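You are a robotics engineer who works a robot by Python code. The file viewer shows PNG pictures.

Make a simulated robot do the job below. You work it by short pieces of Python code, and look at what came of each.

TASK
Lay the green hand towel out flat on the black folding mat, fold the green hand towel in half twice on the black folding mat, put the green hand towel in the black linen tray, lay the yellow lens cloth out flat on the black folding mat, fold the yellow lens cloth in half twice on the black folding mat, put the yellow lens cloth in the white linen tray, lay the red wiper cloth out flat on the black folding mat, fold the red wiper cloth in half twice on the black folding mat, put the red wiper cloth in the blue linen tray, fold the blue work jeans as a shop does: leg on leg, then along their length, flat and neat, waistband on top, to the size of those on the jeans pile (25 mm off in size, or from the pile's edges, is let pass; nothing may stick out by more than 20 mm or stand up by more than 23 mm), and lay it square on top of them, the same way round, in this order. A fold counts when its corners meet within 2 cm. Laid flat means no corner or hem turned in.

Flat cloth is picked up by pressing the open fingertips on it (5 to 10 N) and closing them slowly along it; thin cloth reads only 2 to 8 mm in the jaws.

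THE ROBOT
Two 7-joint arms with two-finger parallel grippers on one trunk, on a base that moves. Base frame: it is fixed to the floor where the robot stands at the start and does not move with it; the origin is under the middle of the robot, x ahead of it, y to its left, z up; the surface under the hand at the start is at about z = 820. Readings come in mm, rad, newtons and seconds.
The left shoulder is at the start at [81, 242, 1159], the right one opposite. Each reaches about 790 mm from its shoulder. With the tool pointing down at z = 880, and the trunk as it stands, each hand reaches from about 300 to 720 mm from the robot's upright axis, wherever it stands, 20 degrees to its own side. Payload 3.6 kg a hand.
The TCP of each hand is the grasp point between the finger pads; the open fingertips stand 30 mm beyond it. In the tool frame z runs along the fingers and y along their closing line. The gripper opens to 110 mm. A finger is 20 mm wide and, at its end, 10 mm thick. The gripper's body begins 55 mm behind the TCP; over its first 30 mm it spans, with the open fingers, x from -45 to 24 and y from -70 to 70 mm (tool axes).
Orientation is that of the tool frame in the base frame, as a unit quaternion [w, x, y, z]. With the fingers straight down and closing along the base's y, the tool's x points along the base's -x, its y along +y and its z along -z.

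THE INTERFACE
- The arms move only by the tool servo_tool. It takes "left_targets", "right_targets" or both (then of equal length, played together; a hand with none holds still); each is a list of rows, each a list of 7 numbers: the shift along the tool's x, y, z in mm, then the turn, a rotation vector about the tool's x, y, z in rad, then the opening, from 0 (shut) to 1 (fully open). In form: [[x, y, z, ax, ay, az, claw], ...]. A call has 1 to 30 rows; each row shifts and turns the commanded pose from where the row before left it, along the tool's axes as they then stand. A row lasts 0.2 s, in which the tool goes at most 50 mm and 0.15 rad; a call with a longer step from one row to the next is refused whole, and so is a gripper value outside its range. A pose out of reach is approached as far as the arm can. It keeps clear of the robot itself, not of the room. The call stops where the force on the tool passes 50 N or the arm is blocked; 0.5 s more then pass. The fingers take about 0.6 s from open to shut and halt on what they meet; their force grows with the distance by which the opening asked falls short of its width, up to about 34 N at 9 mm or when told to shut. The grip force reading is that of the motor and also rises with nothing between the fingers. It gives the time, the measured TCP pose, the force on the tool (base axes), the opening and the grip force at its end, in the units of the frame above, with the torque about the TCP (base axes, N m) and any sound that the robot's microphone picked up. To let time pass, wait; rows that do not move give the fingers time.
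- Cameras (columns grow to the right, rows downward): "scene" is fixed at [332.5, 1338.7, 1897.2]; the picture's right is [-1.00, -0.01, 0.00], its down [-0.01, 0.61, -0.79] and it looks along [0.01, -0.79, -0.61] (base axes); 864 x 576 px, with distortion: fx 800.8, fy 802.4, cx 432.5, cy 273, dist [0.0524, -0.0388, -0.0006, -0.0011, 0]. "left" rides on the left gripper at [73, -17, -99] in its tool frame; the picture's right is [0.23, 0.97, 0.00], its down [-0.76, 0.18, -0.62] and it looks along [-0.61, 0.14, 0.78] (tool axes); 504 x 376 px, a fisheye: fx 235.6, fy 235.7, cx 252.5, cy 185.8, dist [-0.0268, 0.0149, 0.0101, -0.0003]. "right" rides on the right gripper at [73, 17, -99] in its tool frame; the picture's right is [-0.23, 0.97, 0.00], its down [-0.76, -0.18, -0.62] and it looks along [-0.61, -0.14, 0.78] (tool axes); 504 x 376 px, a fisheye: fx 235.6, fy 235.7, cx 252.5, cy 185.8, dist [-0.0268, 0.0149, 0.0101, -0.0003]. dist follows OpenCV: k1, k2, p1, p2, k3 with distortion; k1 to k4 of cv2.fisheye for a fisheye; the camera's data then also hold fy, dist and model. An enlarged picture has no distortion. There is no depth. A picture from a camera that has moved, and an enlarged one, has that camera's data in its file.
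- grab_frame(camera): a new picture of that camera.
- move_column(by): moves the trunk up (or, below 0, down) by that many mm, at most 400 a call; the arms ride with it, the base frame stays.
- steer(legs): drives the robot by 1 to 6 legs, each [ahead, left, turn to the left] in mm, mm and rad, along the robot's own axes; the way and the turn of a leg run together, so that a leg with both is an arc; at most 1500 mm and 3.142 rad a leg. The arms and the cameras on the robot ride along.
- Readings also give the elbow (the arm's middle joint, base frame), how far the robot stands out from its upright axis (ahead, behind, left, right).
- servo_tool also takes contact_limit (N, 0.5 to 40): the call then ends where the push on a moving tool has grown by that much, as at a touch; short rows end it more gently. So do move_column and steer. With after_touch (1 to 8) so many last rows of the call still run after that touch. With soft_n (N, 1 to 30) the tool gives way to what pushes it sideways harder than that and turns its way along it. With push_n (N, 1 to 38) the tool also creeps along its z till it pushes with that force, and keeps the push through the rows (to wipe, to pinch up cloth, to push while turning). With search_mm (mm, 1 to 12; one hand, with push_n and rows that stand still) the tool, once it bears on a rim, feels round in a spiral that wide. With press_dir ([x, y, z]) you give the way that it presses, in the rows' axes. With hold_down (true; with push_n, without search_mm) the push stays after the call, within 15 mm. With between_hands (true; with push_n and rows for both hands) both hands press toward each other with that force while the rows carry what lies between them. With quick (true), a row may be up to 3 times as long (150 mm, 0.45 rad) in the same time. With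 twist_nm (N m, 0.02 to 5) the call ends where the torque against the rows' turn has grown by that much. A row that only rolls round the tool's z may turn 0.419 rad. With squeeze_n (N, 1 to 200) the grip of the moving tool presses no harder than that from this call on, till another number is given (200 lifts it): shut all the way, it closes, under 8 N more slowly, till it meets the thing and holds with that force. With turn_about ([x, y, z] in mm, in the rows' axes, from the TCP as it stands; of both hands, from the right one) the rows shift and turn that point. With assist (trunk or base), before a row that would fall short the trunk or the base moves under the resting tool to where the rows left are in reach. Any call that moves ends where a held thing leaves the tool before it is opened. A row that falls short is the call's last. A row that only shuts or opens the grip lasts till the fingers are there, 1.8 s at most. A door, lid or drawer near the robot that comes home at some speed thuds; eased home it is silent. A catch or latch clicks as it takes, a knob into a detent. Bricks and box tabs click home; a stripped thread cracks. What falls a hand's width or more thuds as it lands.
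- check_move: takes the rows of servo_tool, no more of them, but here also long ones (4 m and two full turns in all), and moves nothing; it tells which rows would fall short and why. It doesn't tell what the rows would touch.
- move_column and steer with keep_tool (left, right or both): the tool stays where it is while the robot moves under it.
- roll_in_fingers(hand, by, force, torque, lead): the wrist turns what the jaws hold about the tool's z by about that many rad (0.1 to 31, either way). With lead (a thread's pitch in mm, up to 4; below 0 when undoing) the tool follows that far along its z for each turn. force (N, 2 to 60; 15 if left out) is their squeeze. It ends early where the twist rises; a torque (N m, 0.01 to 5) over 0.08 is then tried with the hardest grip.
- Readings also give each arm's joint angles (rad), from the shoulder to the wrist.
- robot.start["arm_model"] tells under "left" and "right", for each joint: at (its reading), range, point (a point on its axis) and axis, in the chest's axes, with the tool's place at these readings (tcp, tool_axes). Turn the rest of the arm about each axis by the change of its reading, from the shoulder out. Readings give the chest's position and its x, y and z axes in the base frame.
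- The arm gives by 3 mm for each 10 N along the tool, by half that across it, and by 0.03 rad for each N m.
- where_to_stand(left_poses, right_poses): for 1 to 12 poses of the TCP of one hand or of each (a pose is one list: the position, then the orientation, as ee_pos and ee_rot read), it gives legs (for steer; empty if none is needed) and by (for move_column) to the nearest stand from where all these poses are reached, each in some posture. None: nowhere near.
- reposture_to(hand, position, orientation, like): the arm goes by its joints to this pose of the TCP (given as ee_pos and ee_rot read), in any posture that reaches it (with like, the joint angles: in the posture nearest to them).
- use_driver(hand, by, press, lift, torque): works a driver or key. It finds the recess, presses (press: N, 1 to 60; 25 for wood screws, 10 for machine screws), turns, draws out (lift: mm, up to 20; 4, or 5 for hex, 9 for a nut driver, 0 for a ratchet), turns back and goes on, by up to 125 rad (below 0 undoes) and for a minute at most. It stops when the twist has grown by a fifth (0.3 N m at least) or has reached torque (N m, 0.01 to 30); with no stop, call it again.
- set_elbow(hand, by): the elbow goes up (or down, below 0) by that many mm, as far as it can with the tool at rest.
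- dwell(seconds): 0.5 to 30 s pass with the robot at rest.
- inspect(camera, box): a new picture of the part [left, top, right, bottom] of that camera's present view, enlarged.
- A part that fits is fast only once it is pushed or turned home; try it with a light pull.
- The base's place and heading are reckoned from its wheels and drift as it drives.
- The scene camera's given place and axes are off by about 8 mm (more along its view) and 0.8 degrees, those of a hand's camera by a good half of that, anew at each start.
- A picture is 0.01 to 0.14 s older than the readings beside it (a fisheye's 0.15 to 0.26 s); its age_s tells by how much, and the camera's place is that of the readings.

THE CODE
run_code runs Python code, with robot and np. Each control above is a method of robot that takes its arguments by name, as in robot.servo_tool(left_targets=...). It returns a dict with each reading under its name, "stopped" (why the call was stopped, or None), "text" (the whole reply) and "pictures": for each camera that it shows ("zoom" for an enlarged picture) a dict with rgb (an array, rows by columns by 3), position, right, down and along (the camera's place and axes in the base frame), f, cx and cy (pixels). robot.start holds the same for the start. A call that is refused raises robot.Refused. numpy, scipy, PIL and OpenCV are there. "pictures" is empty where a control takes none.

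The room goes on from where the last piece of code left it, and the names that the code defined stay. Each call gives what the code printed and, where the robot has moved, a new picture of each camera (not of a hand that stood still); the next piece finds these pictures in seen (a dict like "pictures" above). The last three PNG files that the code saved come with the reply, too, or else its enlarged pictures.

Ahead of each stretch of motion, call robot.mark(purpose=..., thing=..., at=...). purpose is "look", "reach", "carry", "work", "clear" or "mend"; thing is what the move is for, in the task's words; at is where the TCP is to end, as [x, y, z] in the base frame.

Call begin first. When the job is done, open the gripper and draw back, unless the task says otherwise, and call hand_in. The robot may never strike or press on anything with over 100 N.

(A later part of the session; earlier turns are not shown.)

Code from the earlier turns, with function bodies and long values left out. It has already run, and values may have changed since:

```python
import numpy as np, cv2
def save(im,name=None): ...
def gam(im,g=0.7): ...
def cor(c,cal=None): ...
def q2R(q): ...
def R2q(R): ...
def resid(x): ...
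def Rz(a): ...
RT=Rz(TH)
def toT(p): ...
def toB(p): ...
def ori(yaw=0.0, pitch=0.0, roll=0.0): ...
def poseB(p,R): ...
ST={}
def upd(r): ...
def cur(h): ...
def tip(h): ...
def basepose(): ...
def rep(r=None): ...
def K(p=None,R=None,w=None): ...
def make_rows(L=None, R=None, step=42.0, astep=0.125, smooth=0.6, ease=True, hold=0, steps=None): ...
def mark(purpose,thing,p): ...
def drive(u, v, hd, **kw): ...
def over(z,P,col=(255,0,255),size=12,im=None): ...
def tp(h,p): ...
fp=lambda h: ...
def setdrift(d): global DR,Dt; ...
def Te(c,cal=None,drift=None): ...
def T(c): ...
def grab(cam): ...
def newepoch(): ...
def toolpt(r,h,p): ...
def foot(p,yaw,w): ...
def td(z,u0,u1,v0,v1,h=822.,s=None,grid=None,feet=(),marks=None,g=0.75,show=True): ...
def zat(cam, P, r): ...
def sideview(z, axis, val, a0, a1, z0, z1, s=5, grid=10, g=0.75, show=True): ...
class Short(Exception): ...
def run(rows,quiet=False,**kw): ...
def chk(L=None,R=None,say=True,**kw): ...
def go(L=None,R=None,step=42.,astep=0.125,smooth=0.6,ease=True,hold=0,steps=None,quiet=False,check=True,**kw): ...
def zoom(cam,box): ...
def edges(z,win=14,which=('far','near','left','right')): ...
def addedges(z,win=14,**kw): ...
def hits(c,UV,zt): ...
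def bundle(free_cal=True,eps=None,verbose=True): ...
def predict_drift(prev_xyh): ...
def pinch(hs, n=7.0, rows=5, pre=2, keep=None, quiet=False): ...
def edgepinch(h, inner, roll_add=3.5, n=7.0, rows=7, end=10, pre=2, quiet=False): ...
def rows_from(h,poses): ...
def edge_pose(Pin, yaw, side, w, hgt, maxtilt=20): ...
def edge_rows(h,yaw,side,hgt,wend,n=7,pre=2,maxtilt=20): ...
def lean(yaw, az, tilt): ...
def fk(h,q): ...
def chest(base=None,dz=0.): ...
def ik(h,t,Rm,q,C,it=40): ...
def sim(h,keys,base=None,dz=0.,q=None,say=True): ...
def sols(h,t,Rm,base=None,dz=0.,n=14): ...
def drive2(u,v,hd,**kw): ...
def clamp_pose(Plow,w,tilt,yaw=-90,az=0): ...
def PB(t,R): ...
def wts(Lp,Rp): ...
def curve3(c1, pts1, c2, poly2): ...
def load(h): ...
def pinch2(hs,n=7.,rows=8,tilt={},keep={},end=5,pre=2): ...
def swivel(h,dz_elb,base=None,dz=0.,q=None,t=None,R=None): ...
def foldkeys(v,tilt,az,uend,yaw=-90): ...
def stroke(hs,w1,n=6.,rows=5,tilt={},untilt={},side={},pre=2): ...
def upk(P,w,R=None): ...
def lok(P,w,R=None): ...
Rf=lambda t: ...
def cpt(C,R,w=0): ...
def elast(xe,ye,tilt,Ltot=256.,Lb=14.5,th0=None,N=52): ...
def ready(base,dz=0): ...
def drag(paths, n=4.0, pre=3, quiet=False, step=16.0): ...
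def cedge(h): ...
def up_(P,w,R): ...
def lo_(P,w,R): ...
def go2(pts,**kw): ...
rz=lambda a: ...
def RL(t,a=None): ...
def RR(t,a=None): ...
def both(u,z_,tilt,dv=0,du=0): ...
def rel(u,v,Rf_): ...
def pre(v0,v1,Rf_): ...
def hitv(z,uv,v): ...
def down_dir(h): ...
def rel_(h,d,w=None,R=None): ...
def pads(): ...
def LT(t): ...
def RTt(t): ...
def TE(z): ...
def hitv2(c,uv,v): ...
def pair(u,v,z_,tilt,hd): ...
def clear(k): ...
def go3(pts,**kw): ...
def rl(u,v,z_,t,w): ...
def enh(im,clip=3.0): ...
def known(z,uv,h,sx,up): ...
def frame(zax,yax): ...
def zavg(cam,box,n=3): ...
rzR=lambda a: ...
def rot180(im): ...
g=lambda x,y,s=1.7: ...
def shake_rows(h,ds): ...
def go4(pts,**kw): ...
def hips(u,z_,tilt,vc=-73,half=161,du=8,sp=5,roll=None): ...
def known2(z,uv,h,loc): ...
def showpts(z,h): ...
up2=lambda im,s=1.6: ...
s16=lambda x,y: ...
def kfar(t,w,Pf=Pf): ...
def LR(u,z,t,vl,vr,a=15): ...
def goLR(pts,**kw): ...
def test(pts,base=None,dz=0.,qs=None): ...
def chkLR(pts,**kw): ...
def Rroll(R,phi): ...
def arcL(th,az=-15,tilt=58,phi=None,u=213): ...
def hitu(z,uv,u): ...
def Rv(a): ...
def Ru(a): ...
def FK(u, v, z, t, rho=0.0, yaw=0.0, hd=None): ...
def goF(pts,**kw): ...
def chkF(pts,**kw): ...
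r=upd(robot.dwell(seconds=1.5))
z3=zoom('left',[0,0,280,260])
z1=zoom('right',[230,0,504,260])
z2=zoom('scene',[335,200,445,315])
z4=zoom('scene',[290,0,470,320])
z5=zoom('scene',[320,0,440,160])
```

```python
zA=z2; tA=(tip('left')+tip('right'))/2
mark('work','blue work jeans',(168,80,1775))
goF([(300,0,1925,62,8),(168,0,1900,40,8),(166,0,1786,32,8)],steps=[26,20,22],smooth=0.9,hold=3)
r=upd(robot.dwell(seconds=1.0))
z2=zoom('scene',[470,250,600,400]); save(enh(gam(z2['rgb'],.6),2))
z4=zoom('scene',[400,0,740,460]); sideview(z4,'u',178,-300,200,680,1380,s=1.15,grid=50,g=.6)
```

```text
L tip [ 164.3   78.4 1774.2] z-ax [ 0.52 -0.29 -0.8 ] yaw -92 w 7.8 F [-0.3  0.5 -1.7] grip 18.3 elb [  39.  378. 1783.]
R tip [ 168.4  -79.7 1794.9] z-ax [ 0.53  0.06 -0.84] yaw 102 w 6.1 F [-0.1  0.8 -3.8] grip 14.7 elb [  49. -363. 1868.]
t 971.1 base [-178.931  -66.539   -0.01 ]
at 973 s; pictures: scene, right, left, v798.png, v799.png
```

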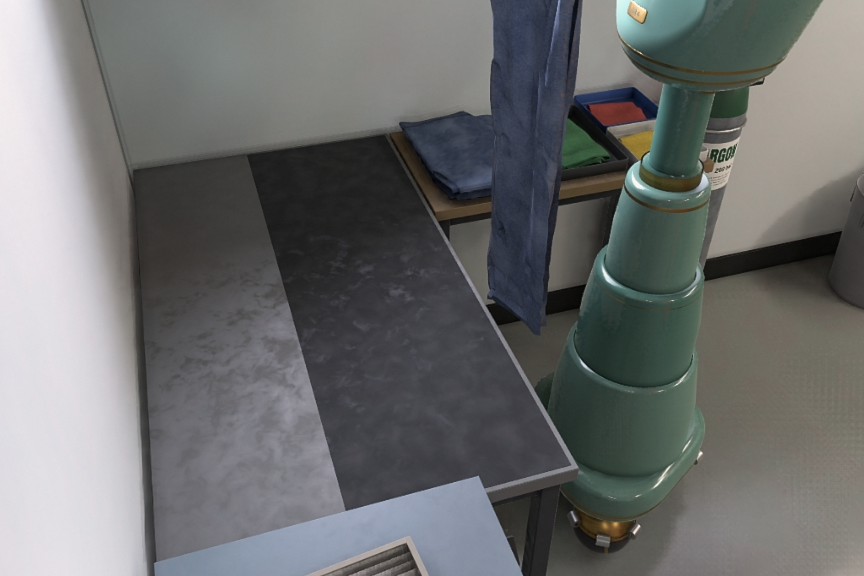

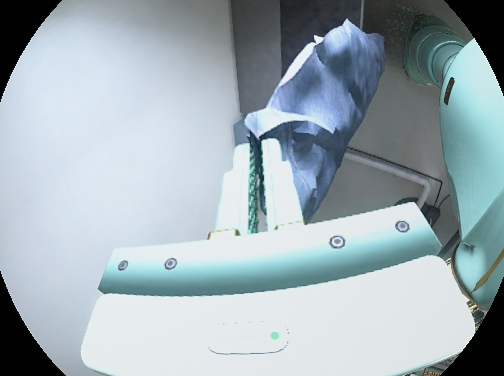

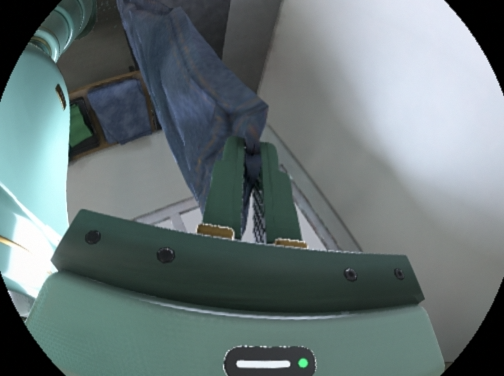

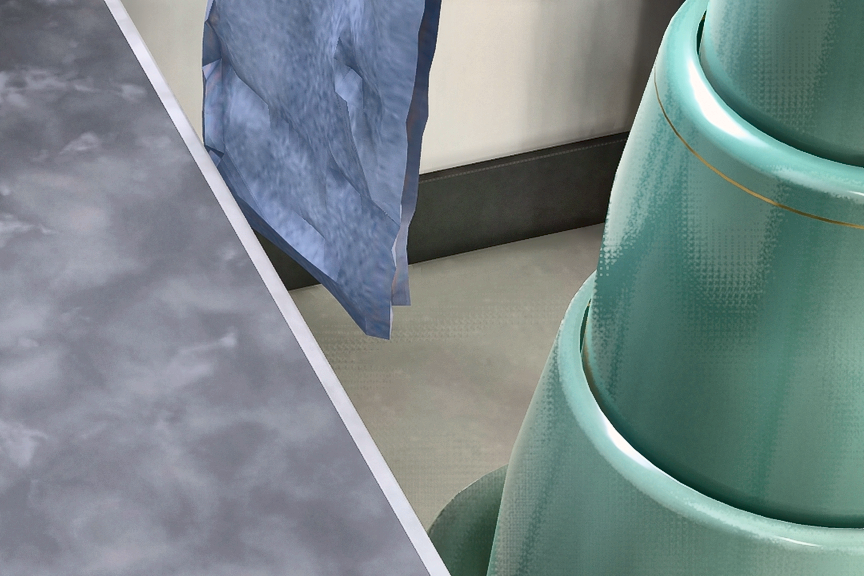

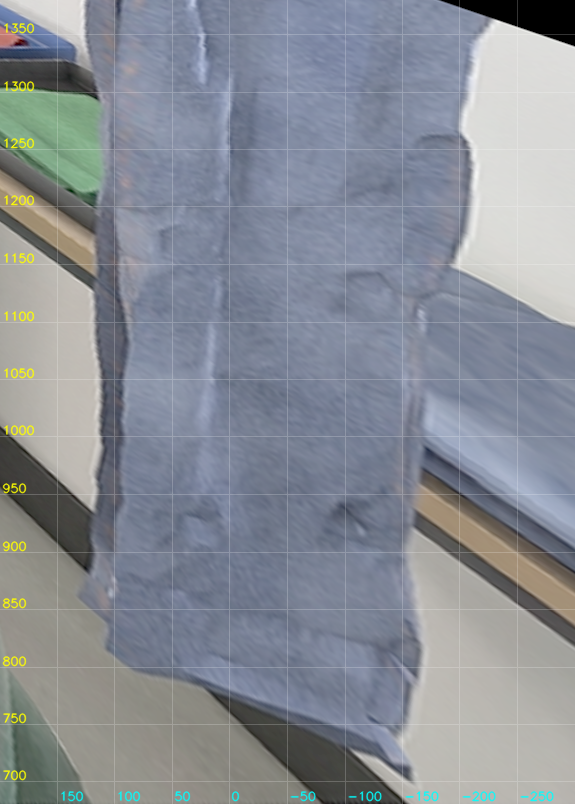

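```python
mark('work','blue work jeans',(350,80,1760))
goF([(250,0,1778,42,8),(350,0,1768,56,8)],step=18,hold=3)
z2=zoom('scene',[400,230,560,370]); save(enh(gam(z2['rgb'],.6),2))
```

```text
L tip [ 350.6   80.1 1756.7] z-ax [ 0.8  -0.26 -0.54] yaw -89 w 7.8 F [-0.3  0.3 -2.2] grip 18.1 elb [ 109.  338. 1678.]
R tip [ 350.4  -78.3 1779.4] z-ax [ 0.82  0.1  -0.57] yaw 112 w 6.4 F [-0.5  0.8 -4.4] grip 15.5 elb [ 128. -347. 1756.]
t 977.4 base [-178.931  -66.539   -0.01 ]
at 978 s; pictures: scene, right, left, v800.png
```

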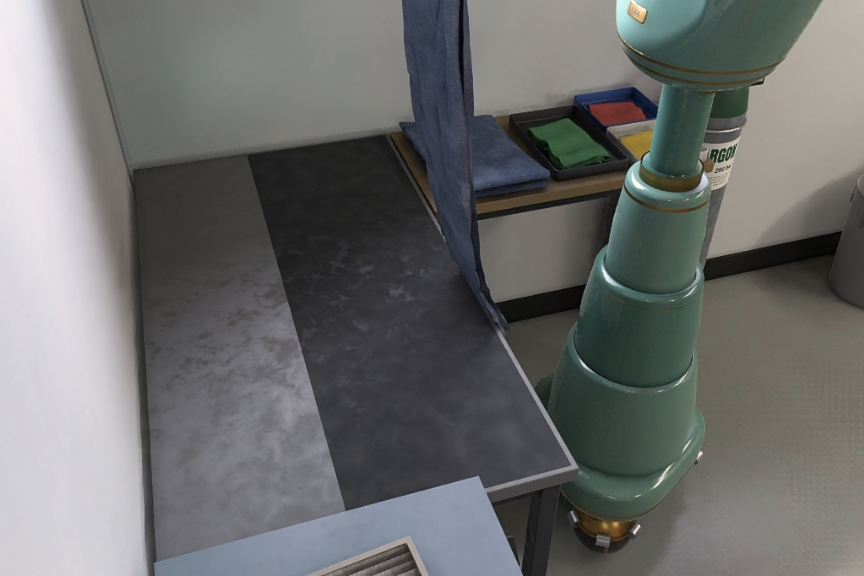

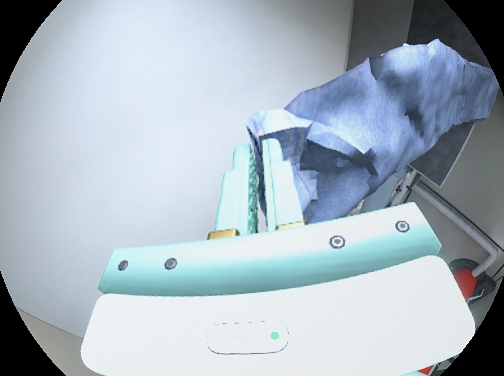

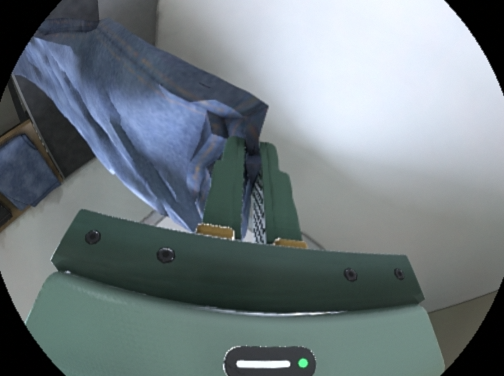

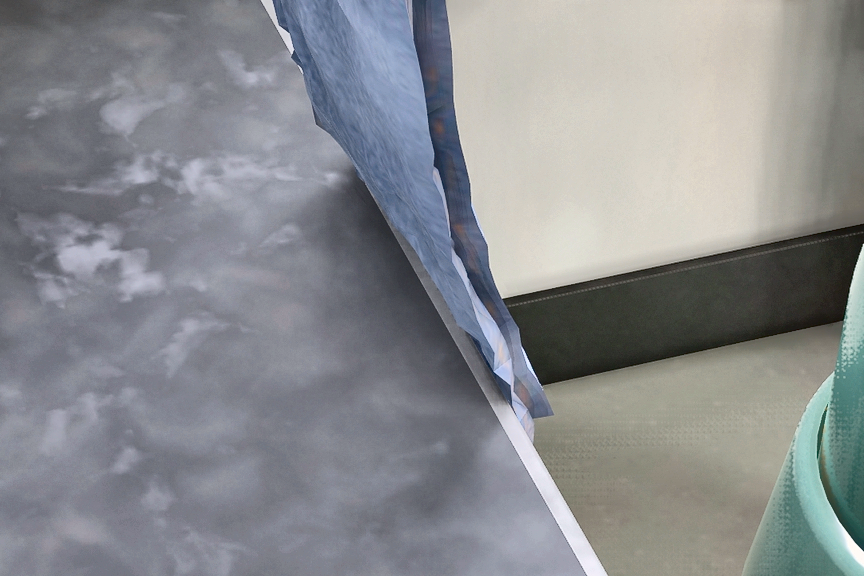

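```python
goF([(412,0,1758,64,8)],step=16,hold=3)
z2=zoom('scene',[400,230,560,370]); save(enh(gam(z2['rgb'],.6),2))
sideview(z2,'v',30,180,400,760,950,s=4,g=.6)
```

```text
L tip [ 412.8   79.  1745.9] z-ax [ 0.88 -0.25 -0.41] yaw -87 w 7.8 F [-0.3 -0.4 -2.4] grip 18.0 elb [ 121.  323. 1642.]
R tip [ 412.3  -79.5 1769.9] z-ax [ 0.89  0.13 -0.44] yaw 119 w 6.4 F [-0.1  0.  -4.3] grip 15.6 elb [ 141. -347. 1718.]
t 981.3 base [-178.931  -66.539   -0.01 ]
at 982 s; pictures: scene, right, left, v801.png, v802.png
```

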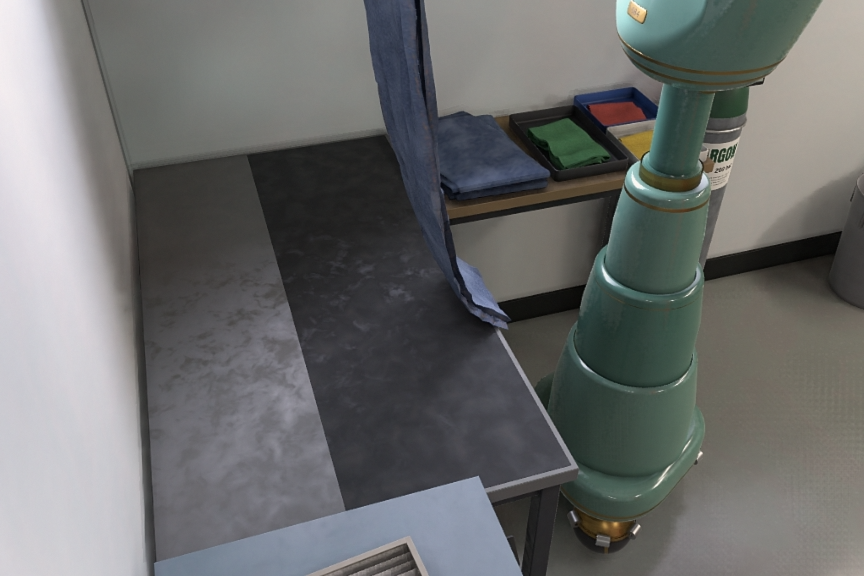

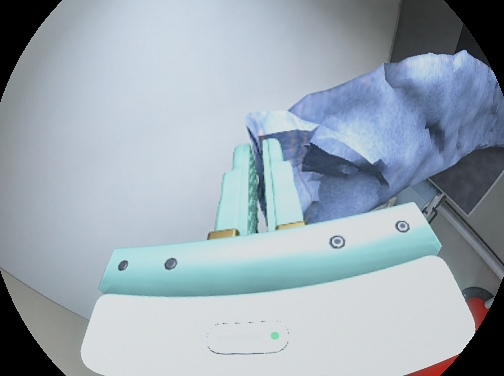

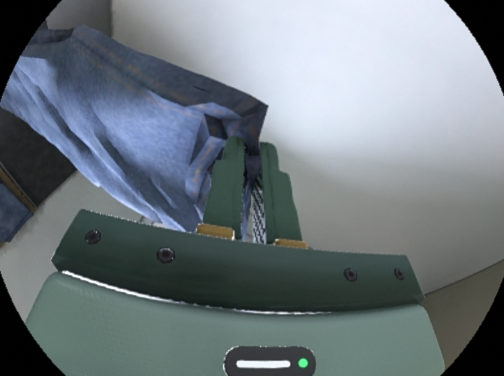

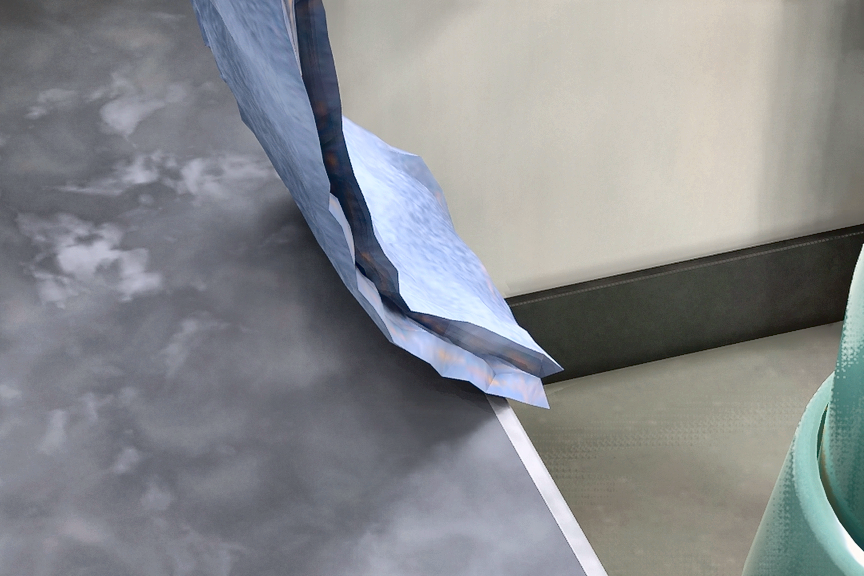

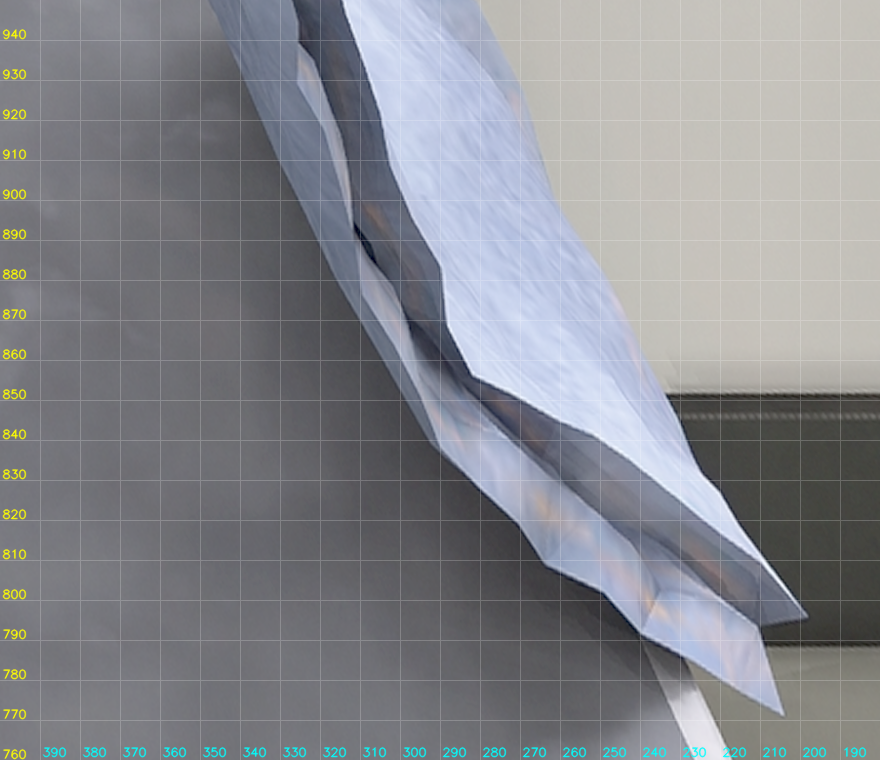

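```python
mark('work','blue work jeans',(490,95,1595))
goF([(422,6,1705,64,8.4),(445,12,1655,66,8.8),(490,15,1605,70,9)],step=20,hold=3)
z2=zoom('scene',[340,220,540,380]); save(enh(gam(z2['rgb'],.6),2))
td(z2,180,560,-220,160,h=830,g=.6)
```

```text
L tip [ 488.7   94.9 1593.4] z-ax [ 0.92 -0.23 -0.31] yaw -84 w 7.8 F [-0.1 -0.5 -1.7] grip 17.6 elb [ 101.  329. 1534.]
R tip [ 490.4  -65.5 1618.6] z-ax [ 0.93  0.13 -0.35] yaw 128 w 6.4 F [-0.4 -0.1 -3.3] grip 14.8 elb [ 148. -338. 1628.]
t 985.0 base [-178.931  -66.539   -0.01 ]
at 985 s; pictures: scene, right, left, v803.png, v804.png
```

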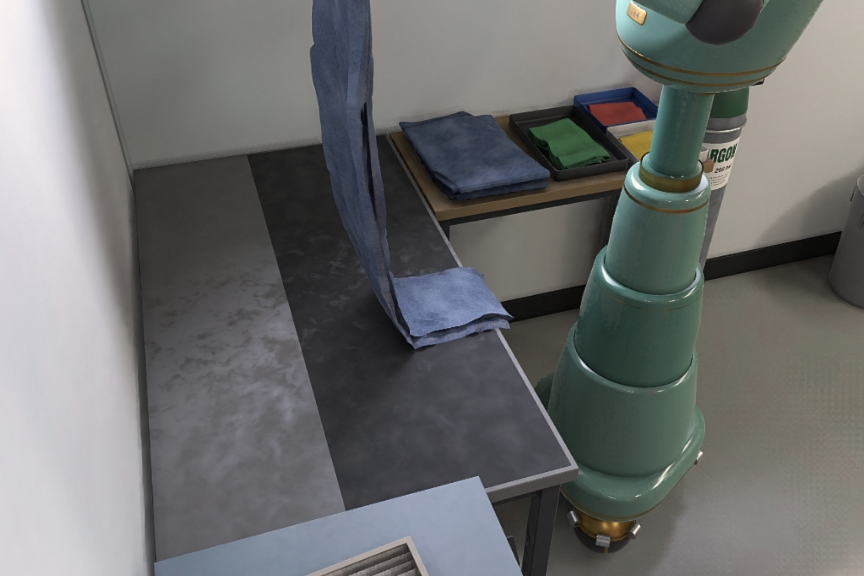

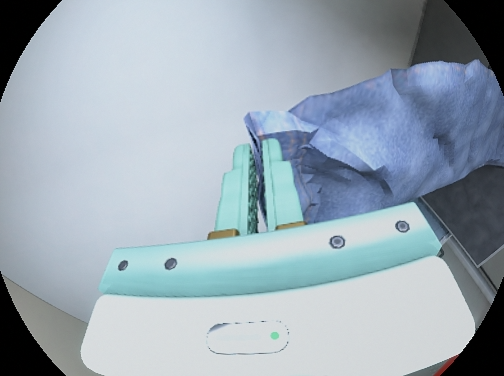

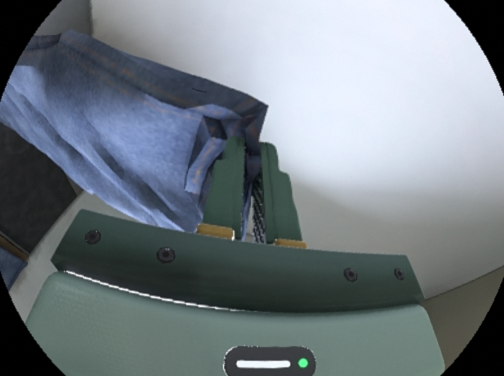

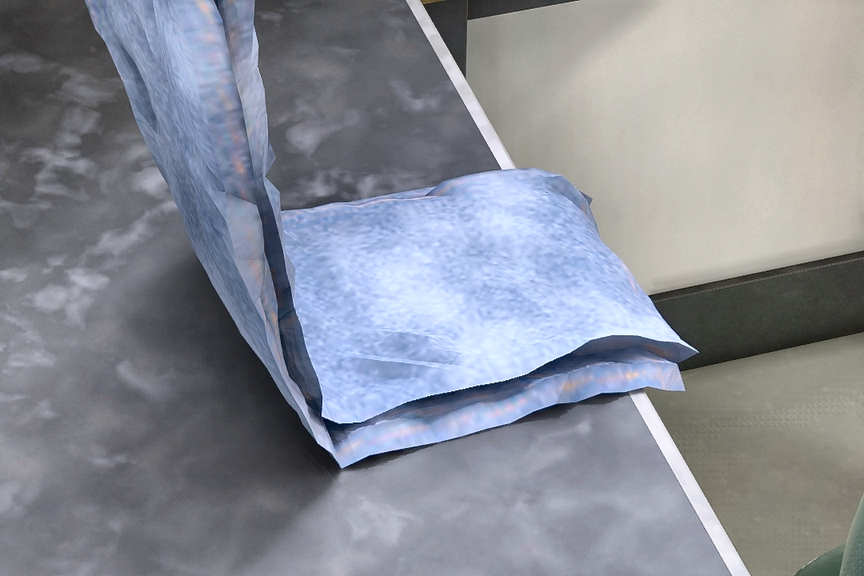

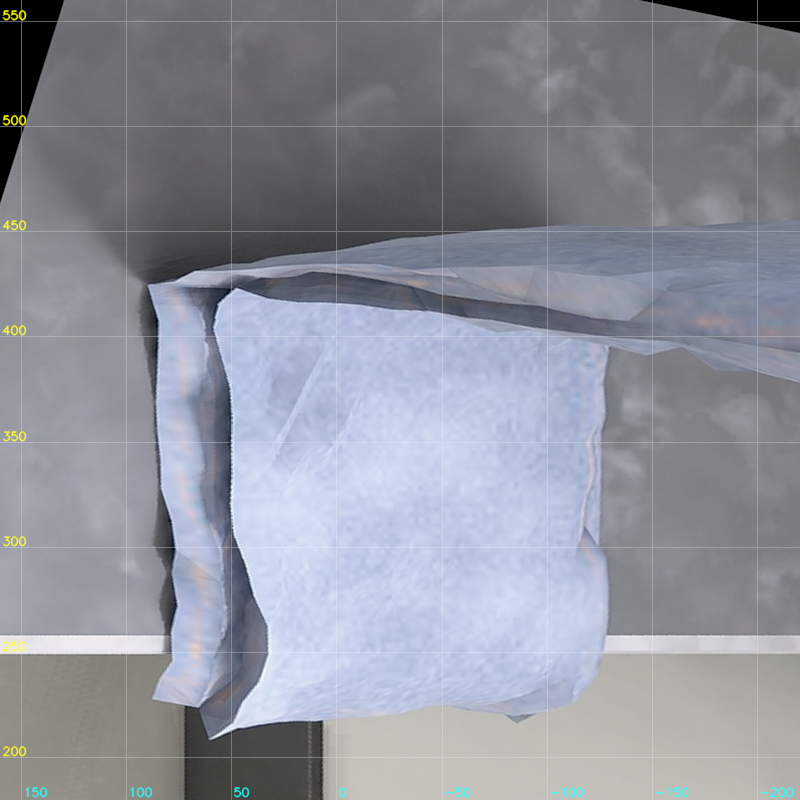

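```python
mark('work','blue work jeans',(420,112,1425))
goF([(518,22,1570,72,9.4),(522,27,1540,72,9.7),(490,31,1503,68,10),(420,33,1436,60,10)],step=20,smooth=0.5,hold=3)
z2=zoom('scene',[320,200,540,390]); save(enh(gam(z2['rgb'],.6),2))
td(z2,180,620,-220,180,h=835,g=.6)
```

```text
L tip [ 418.1  112.  1420.8] z-ax [ 0.85 -0.26 -0.46] yaw -84 w 7.8 F [-0.1 -0.4 -1.7] grip 18.1 elb [  27.  367. 1474.]
R tip [ 421.1  -45.7 1449.5] z-ax [ 0.86  0.09 -0.51] yaw 118 w 6.3 F [-0.6 -1.1 -1.8] grip 15.2 elb [ 137. -339. 1538.]
t 989.5 base [-178.931  -66.539   -0.01 ]
at 990 s; pictures: scene, right, left, v805.png, v806.png
```

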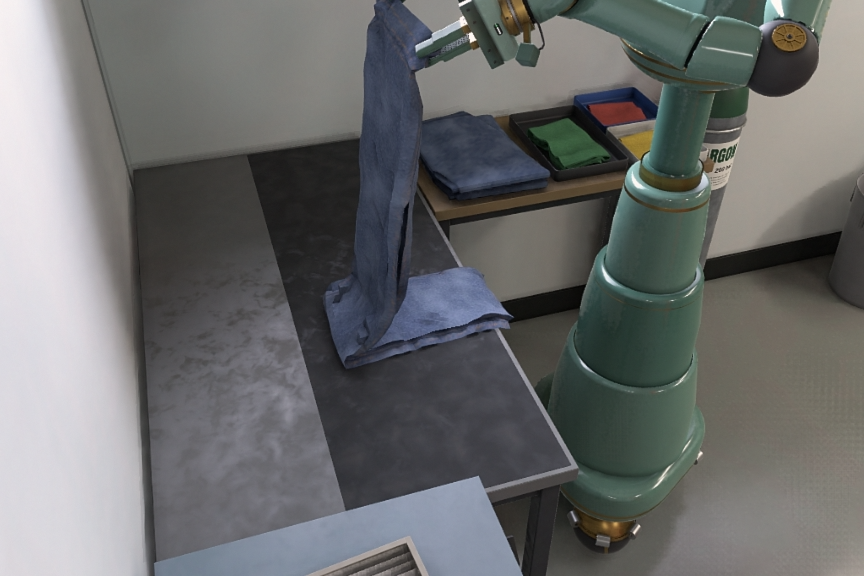

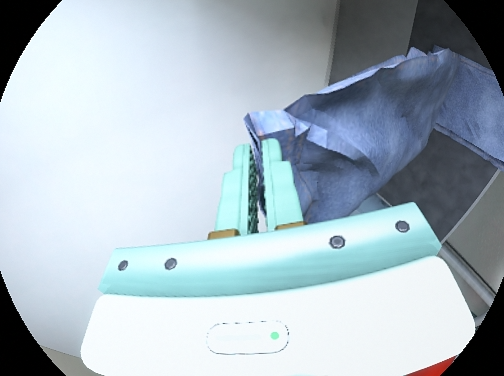

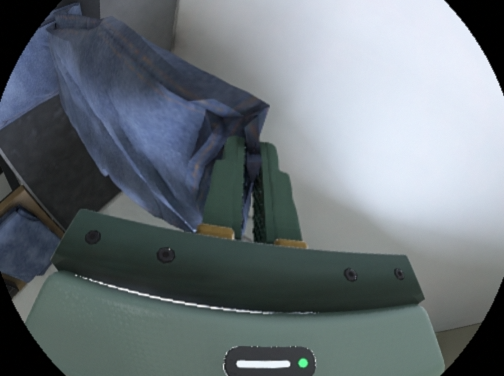

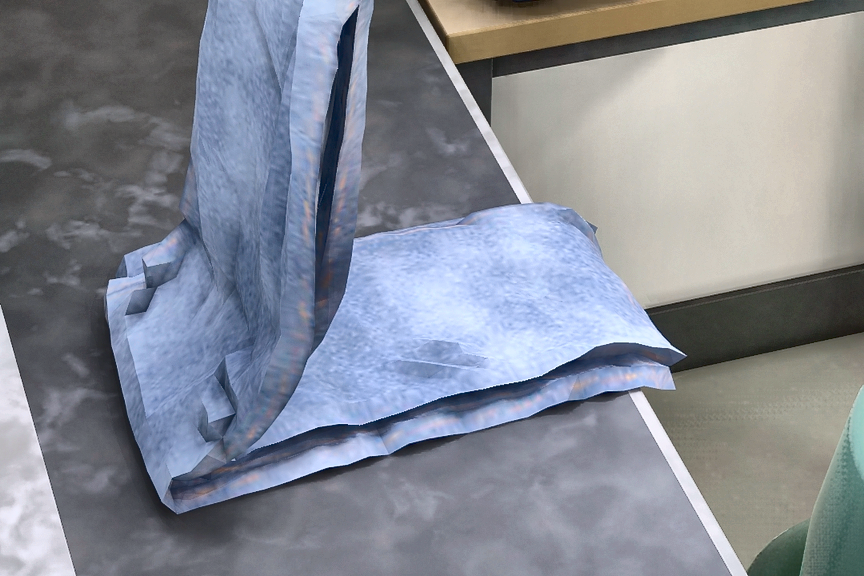

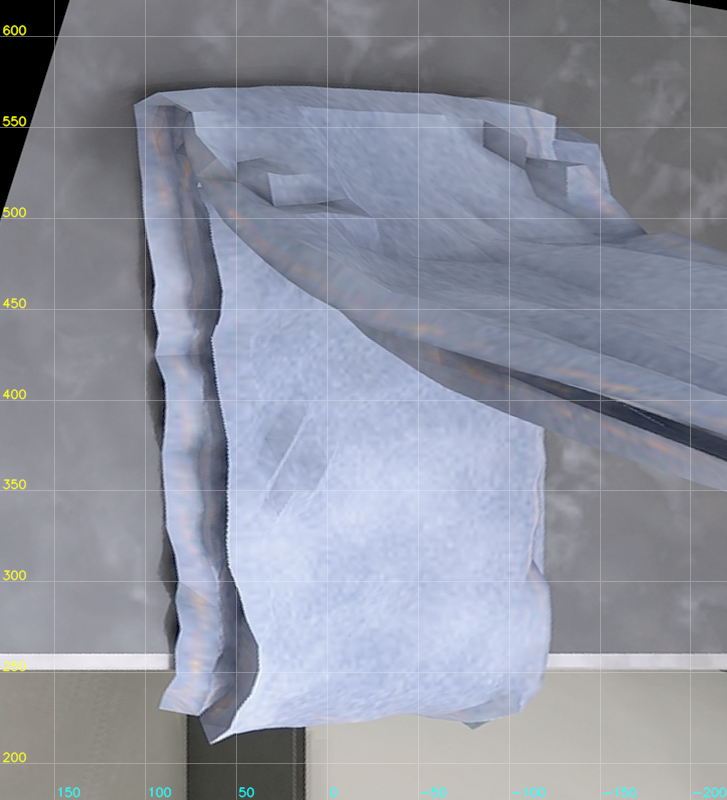

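```python
z4=zoom('scene',[300,0,560,390]); im=sideview(z4,'v',105,180,620,800,1480,s=1.3,grid=50,g=.55)
z5=zoom('scene',[340,0,460,130]); save(enh(gam(z5['rgb'],.6),2))
z6=zoom('scene',[330,150,450,380]); save(enh(gam(z6['rgb'],.6),2))
```

```text
at 991 s; pictures: v807.png, v808.png, v809.png
```

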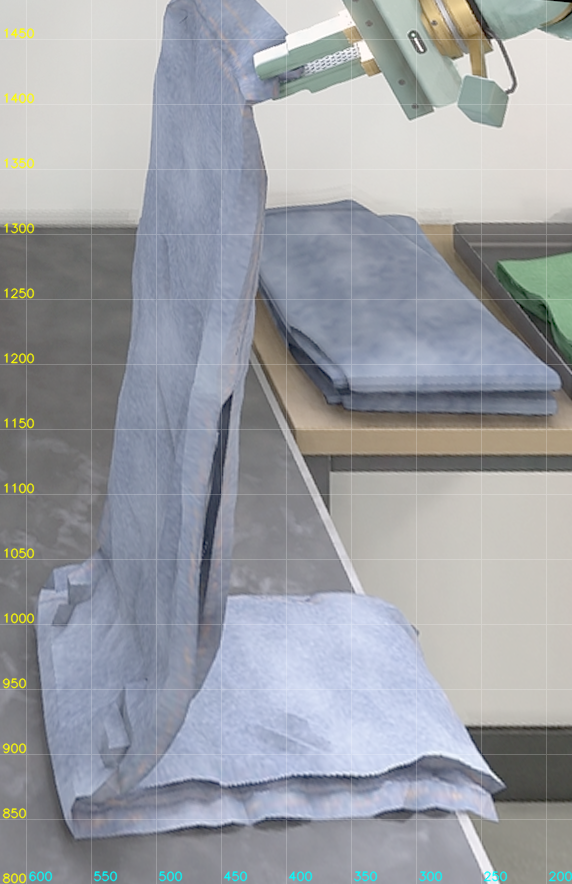

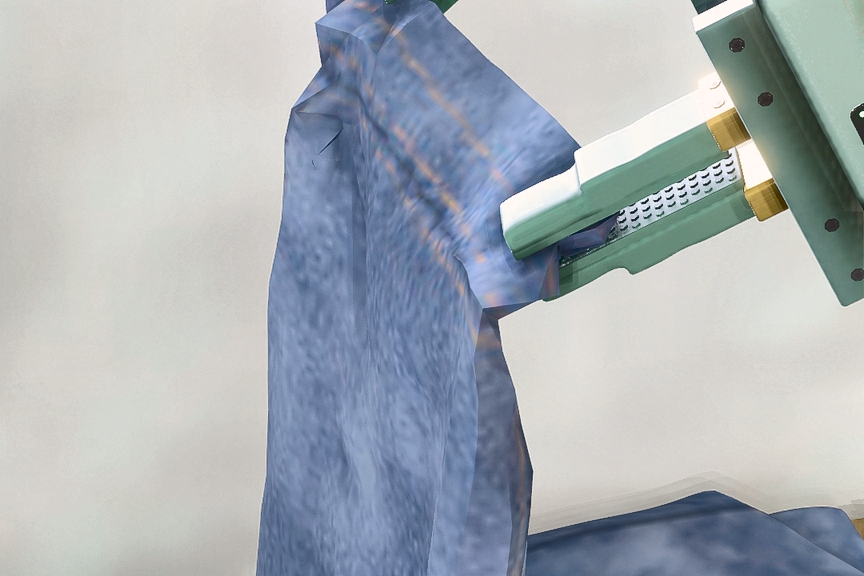

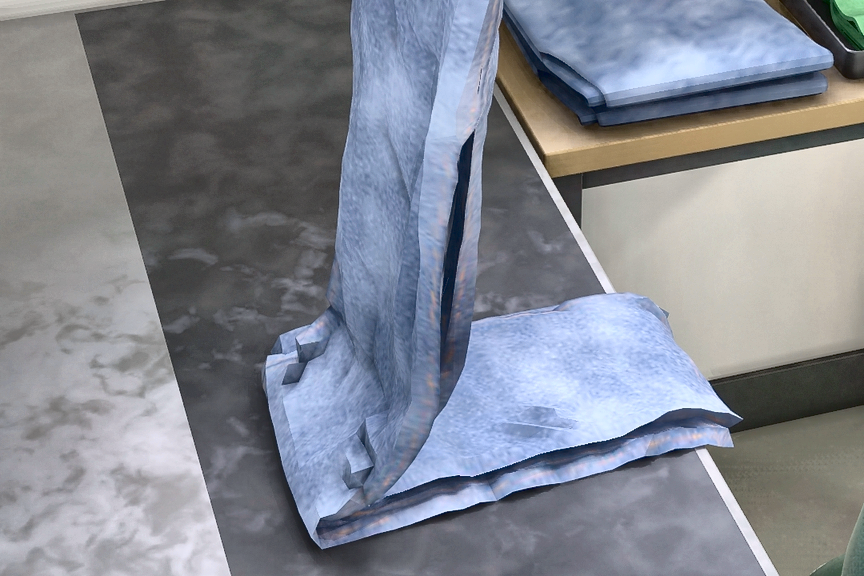

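```python
goF([(440,33,1480,62,10),(440,33,1508,62,9.7),(400,33,1466,58,9.7)],step=16,smooth=0.4,hold=3)
z2=zoom('scene',[320,200,540,390]); save(enh(gam(z2['rgb'],.6),2))
td(z2,180,620,-220,180,h=835,g=.6)
z4=zoom('scene',[300,0,560,390]); im=sideview(z4,'v',105,180,620,800,1480,s=1.3,grid=50,g=.55)
```

```text
L tip [ 401.6  112.  1454.2] z-ax [ 0.83 -0.27 -0.49] yaw -85 w 7.8 F [ 0.3 -0.6 -1.5] grip 18.0 elb [  31.  378. 1490.]
R tip [ 400.7  -45.8 1478.4] z-ax [ 0.84  0.09 -0.54] yaw 116 w 6.4 F [ 0.4  1.  -2. ] grip 14.9 elb [ 137. -342. 1552.]
t 994.2 base [-178.931  -66.539   -0.01 ]
at 996 s; pictures: scene, right, left, v810.png, v811.png, v812.png
```

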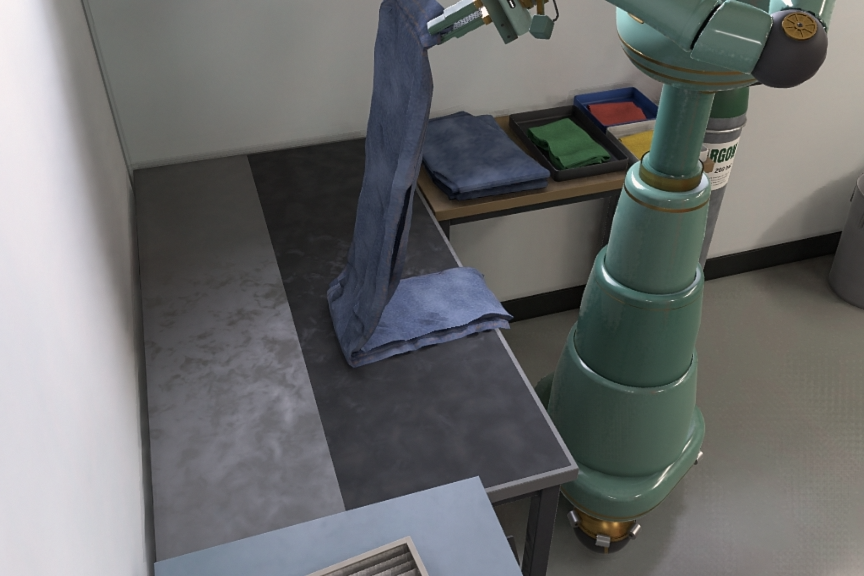

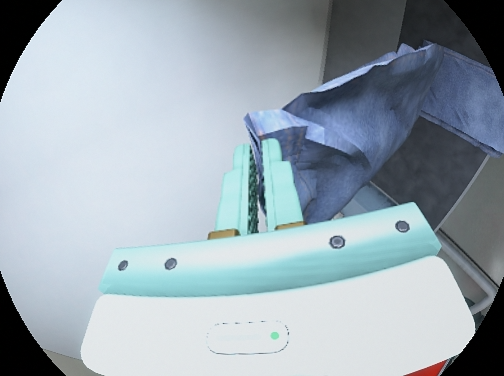

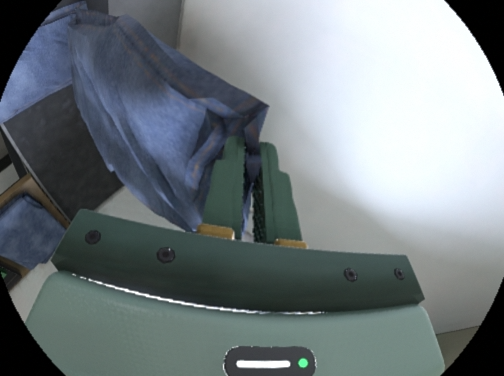

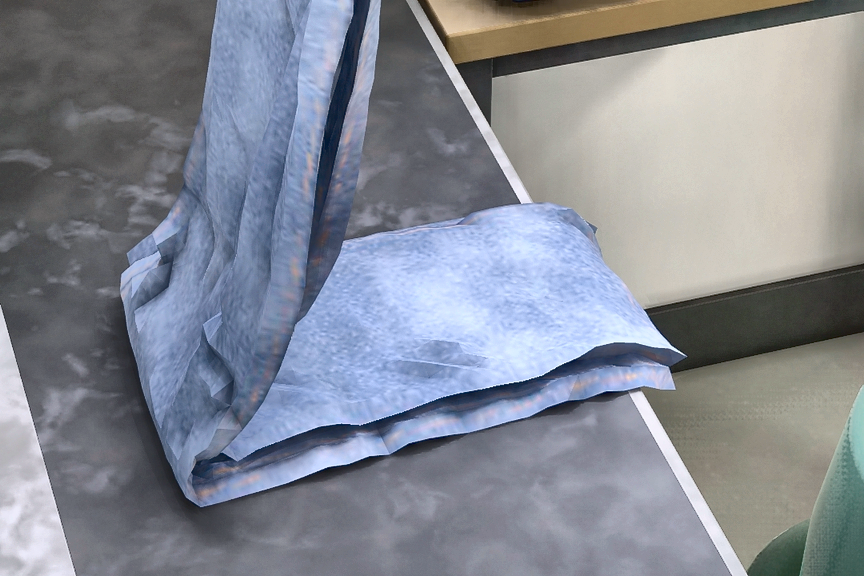

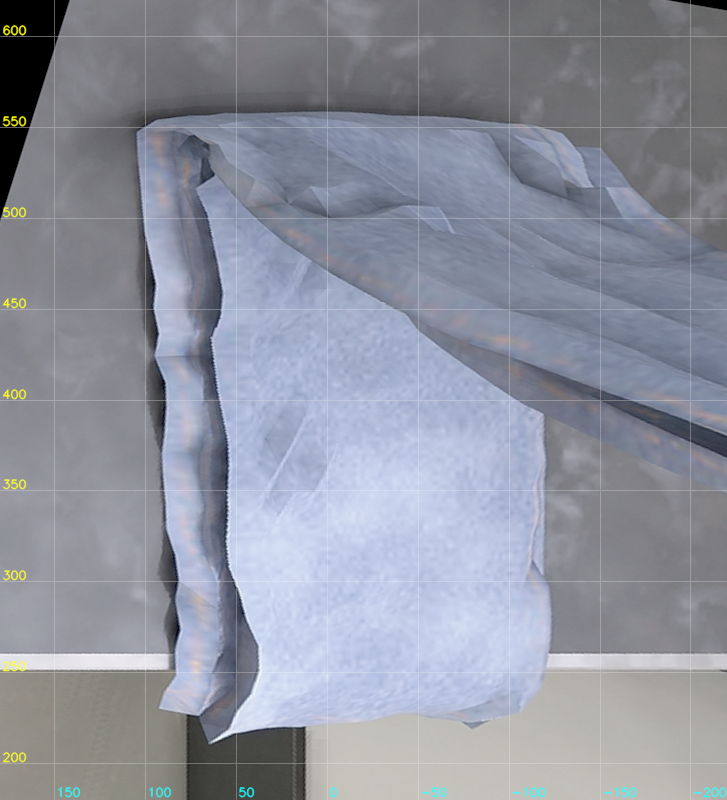

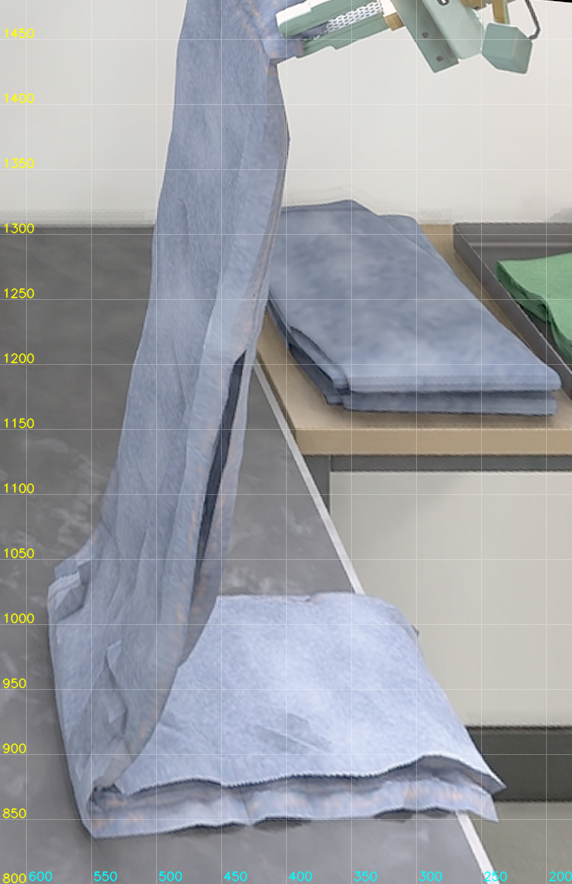

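```python
pts=[(385,33,1428,55,9.7),(310,33,1349,46,9.7),(252,33,1285,38,9.7),(246,33,1250,36,9.7),(280,33,1212,36,9.7),(335,33,1160,36,9.7)]
mark('work','blue work jeans',(335,112,1147))
goF(pts,step=20,smooth=0.5,hold=3)
z2=zoom('scene',[320,170,560,390]); save(enh(gam(z2['rgb'],.6),2))
z4=zoom('scene',[300,100,580,390]); im=sideview(z4,'v',120,180,620,800,1220,s=2,grid=20,g=.55)
```

```text
L tip [ 335.   113.1 1145.8] z-ax [ 0.57 -0.31 -0.76] yaw -90 w 7.7 F [ 0.3 -1.2 -1.4] grip 17.6 elb [  -6.  344. 1423.]
R tip [ 335.3  -45.1 1175. ] z-ax [ 0.59  0.05 -0.81] yaw 104 w 5.2 F [-0.4  0.6 -2.1] grip 34.1 elb [  84. -303. 1446.]
t 1001.5 base [-178.931  -66.539   -0.01 ]
at 1002 s; pictures: scene, right, left, v813.png, v814.png
```

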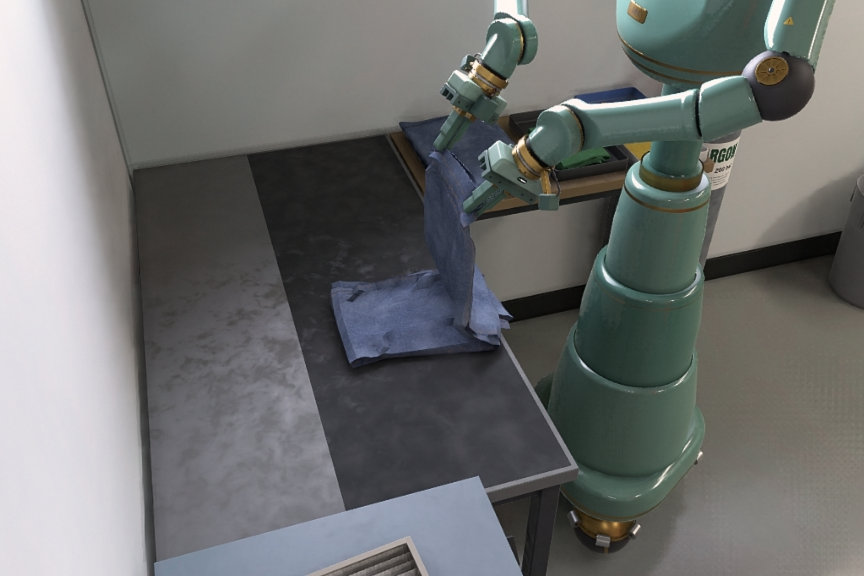

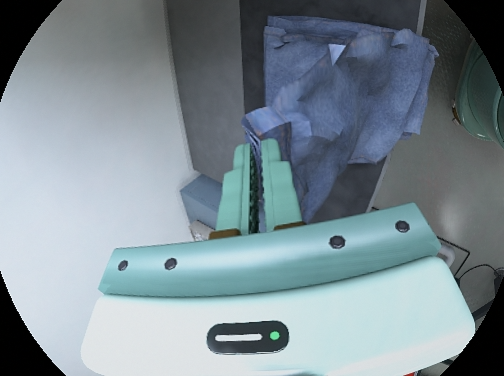

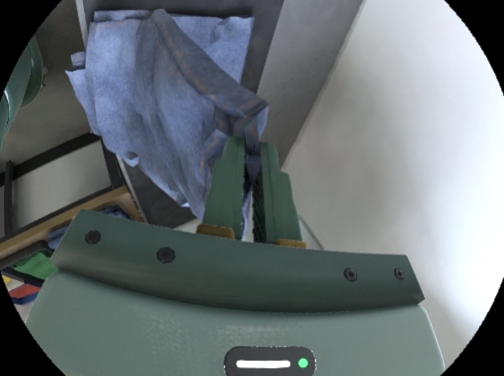

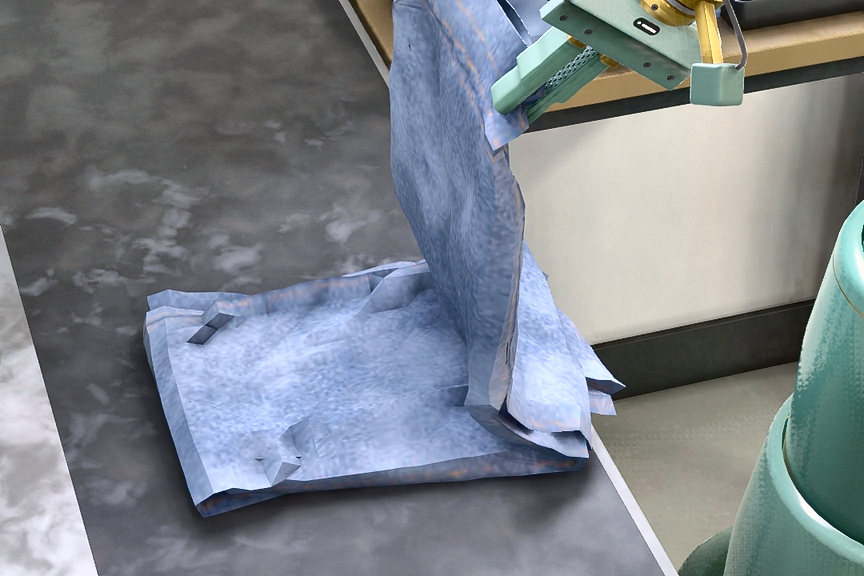

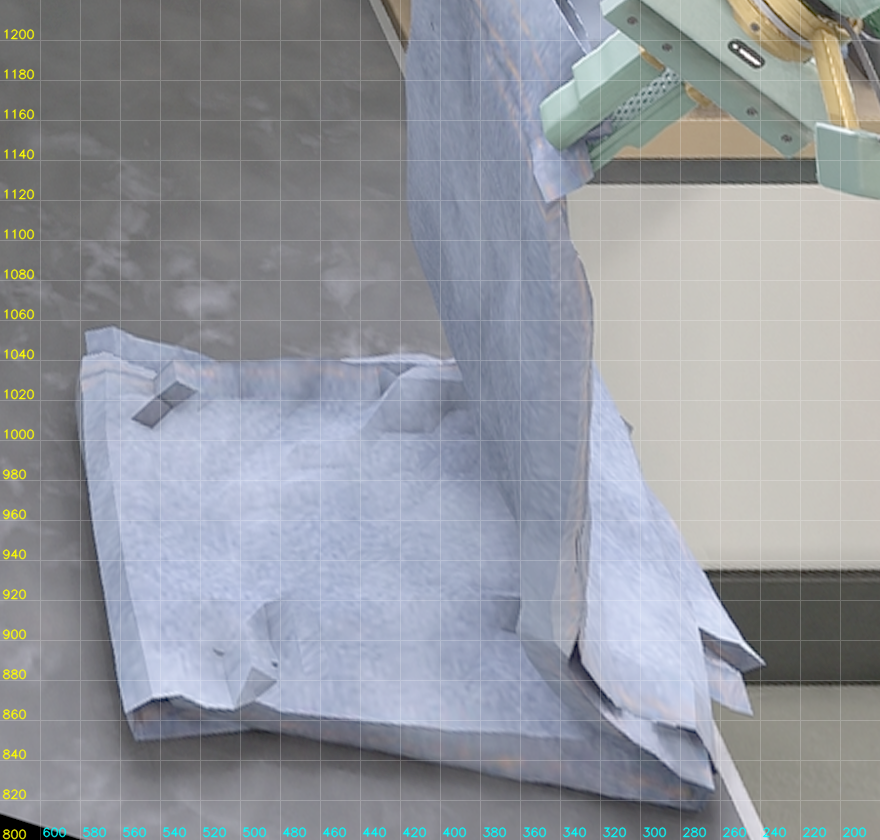

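```python
z5=zat('scene',[tip('right')+[0,20,-20]],70); save(enh(gam(z5['rgb'],.6),2))
zr=zoom('right',[230,0,460,230]); zl=zoom('left',[50,0,280,230])
im1=td(zr,180,620,-220,200,h=845,g=.6,s=1.6,show=False); im2=td(zl,180,620,-220,200,h=845,g=.7,s=1.6,show=False); im3=td(z2,180,620,-220,200,h=845,g=.6,s=1.6,show=False)
save(np.hstack([im2,im1])); save(im3)
```

```text
at 1002 s; pictures: v815.png, v816.png, v817.png
```

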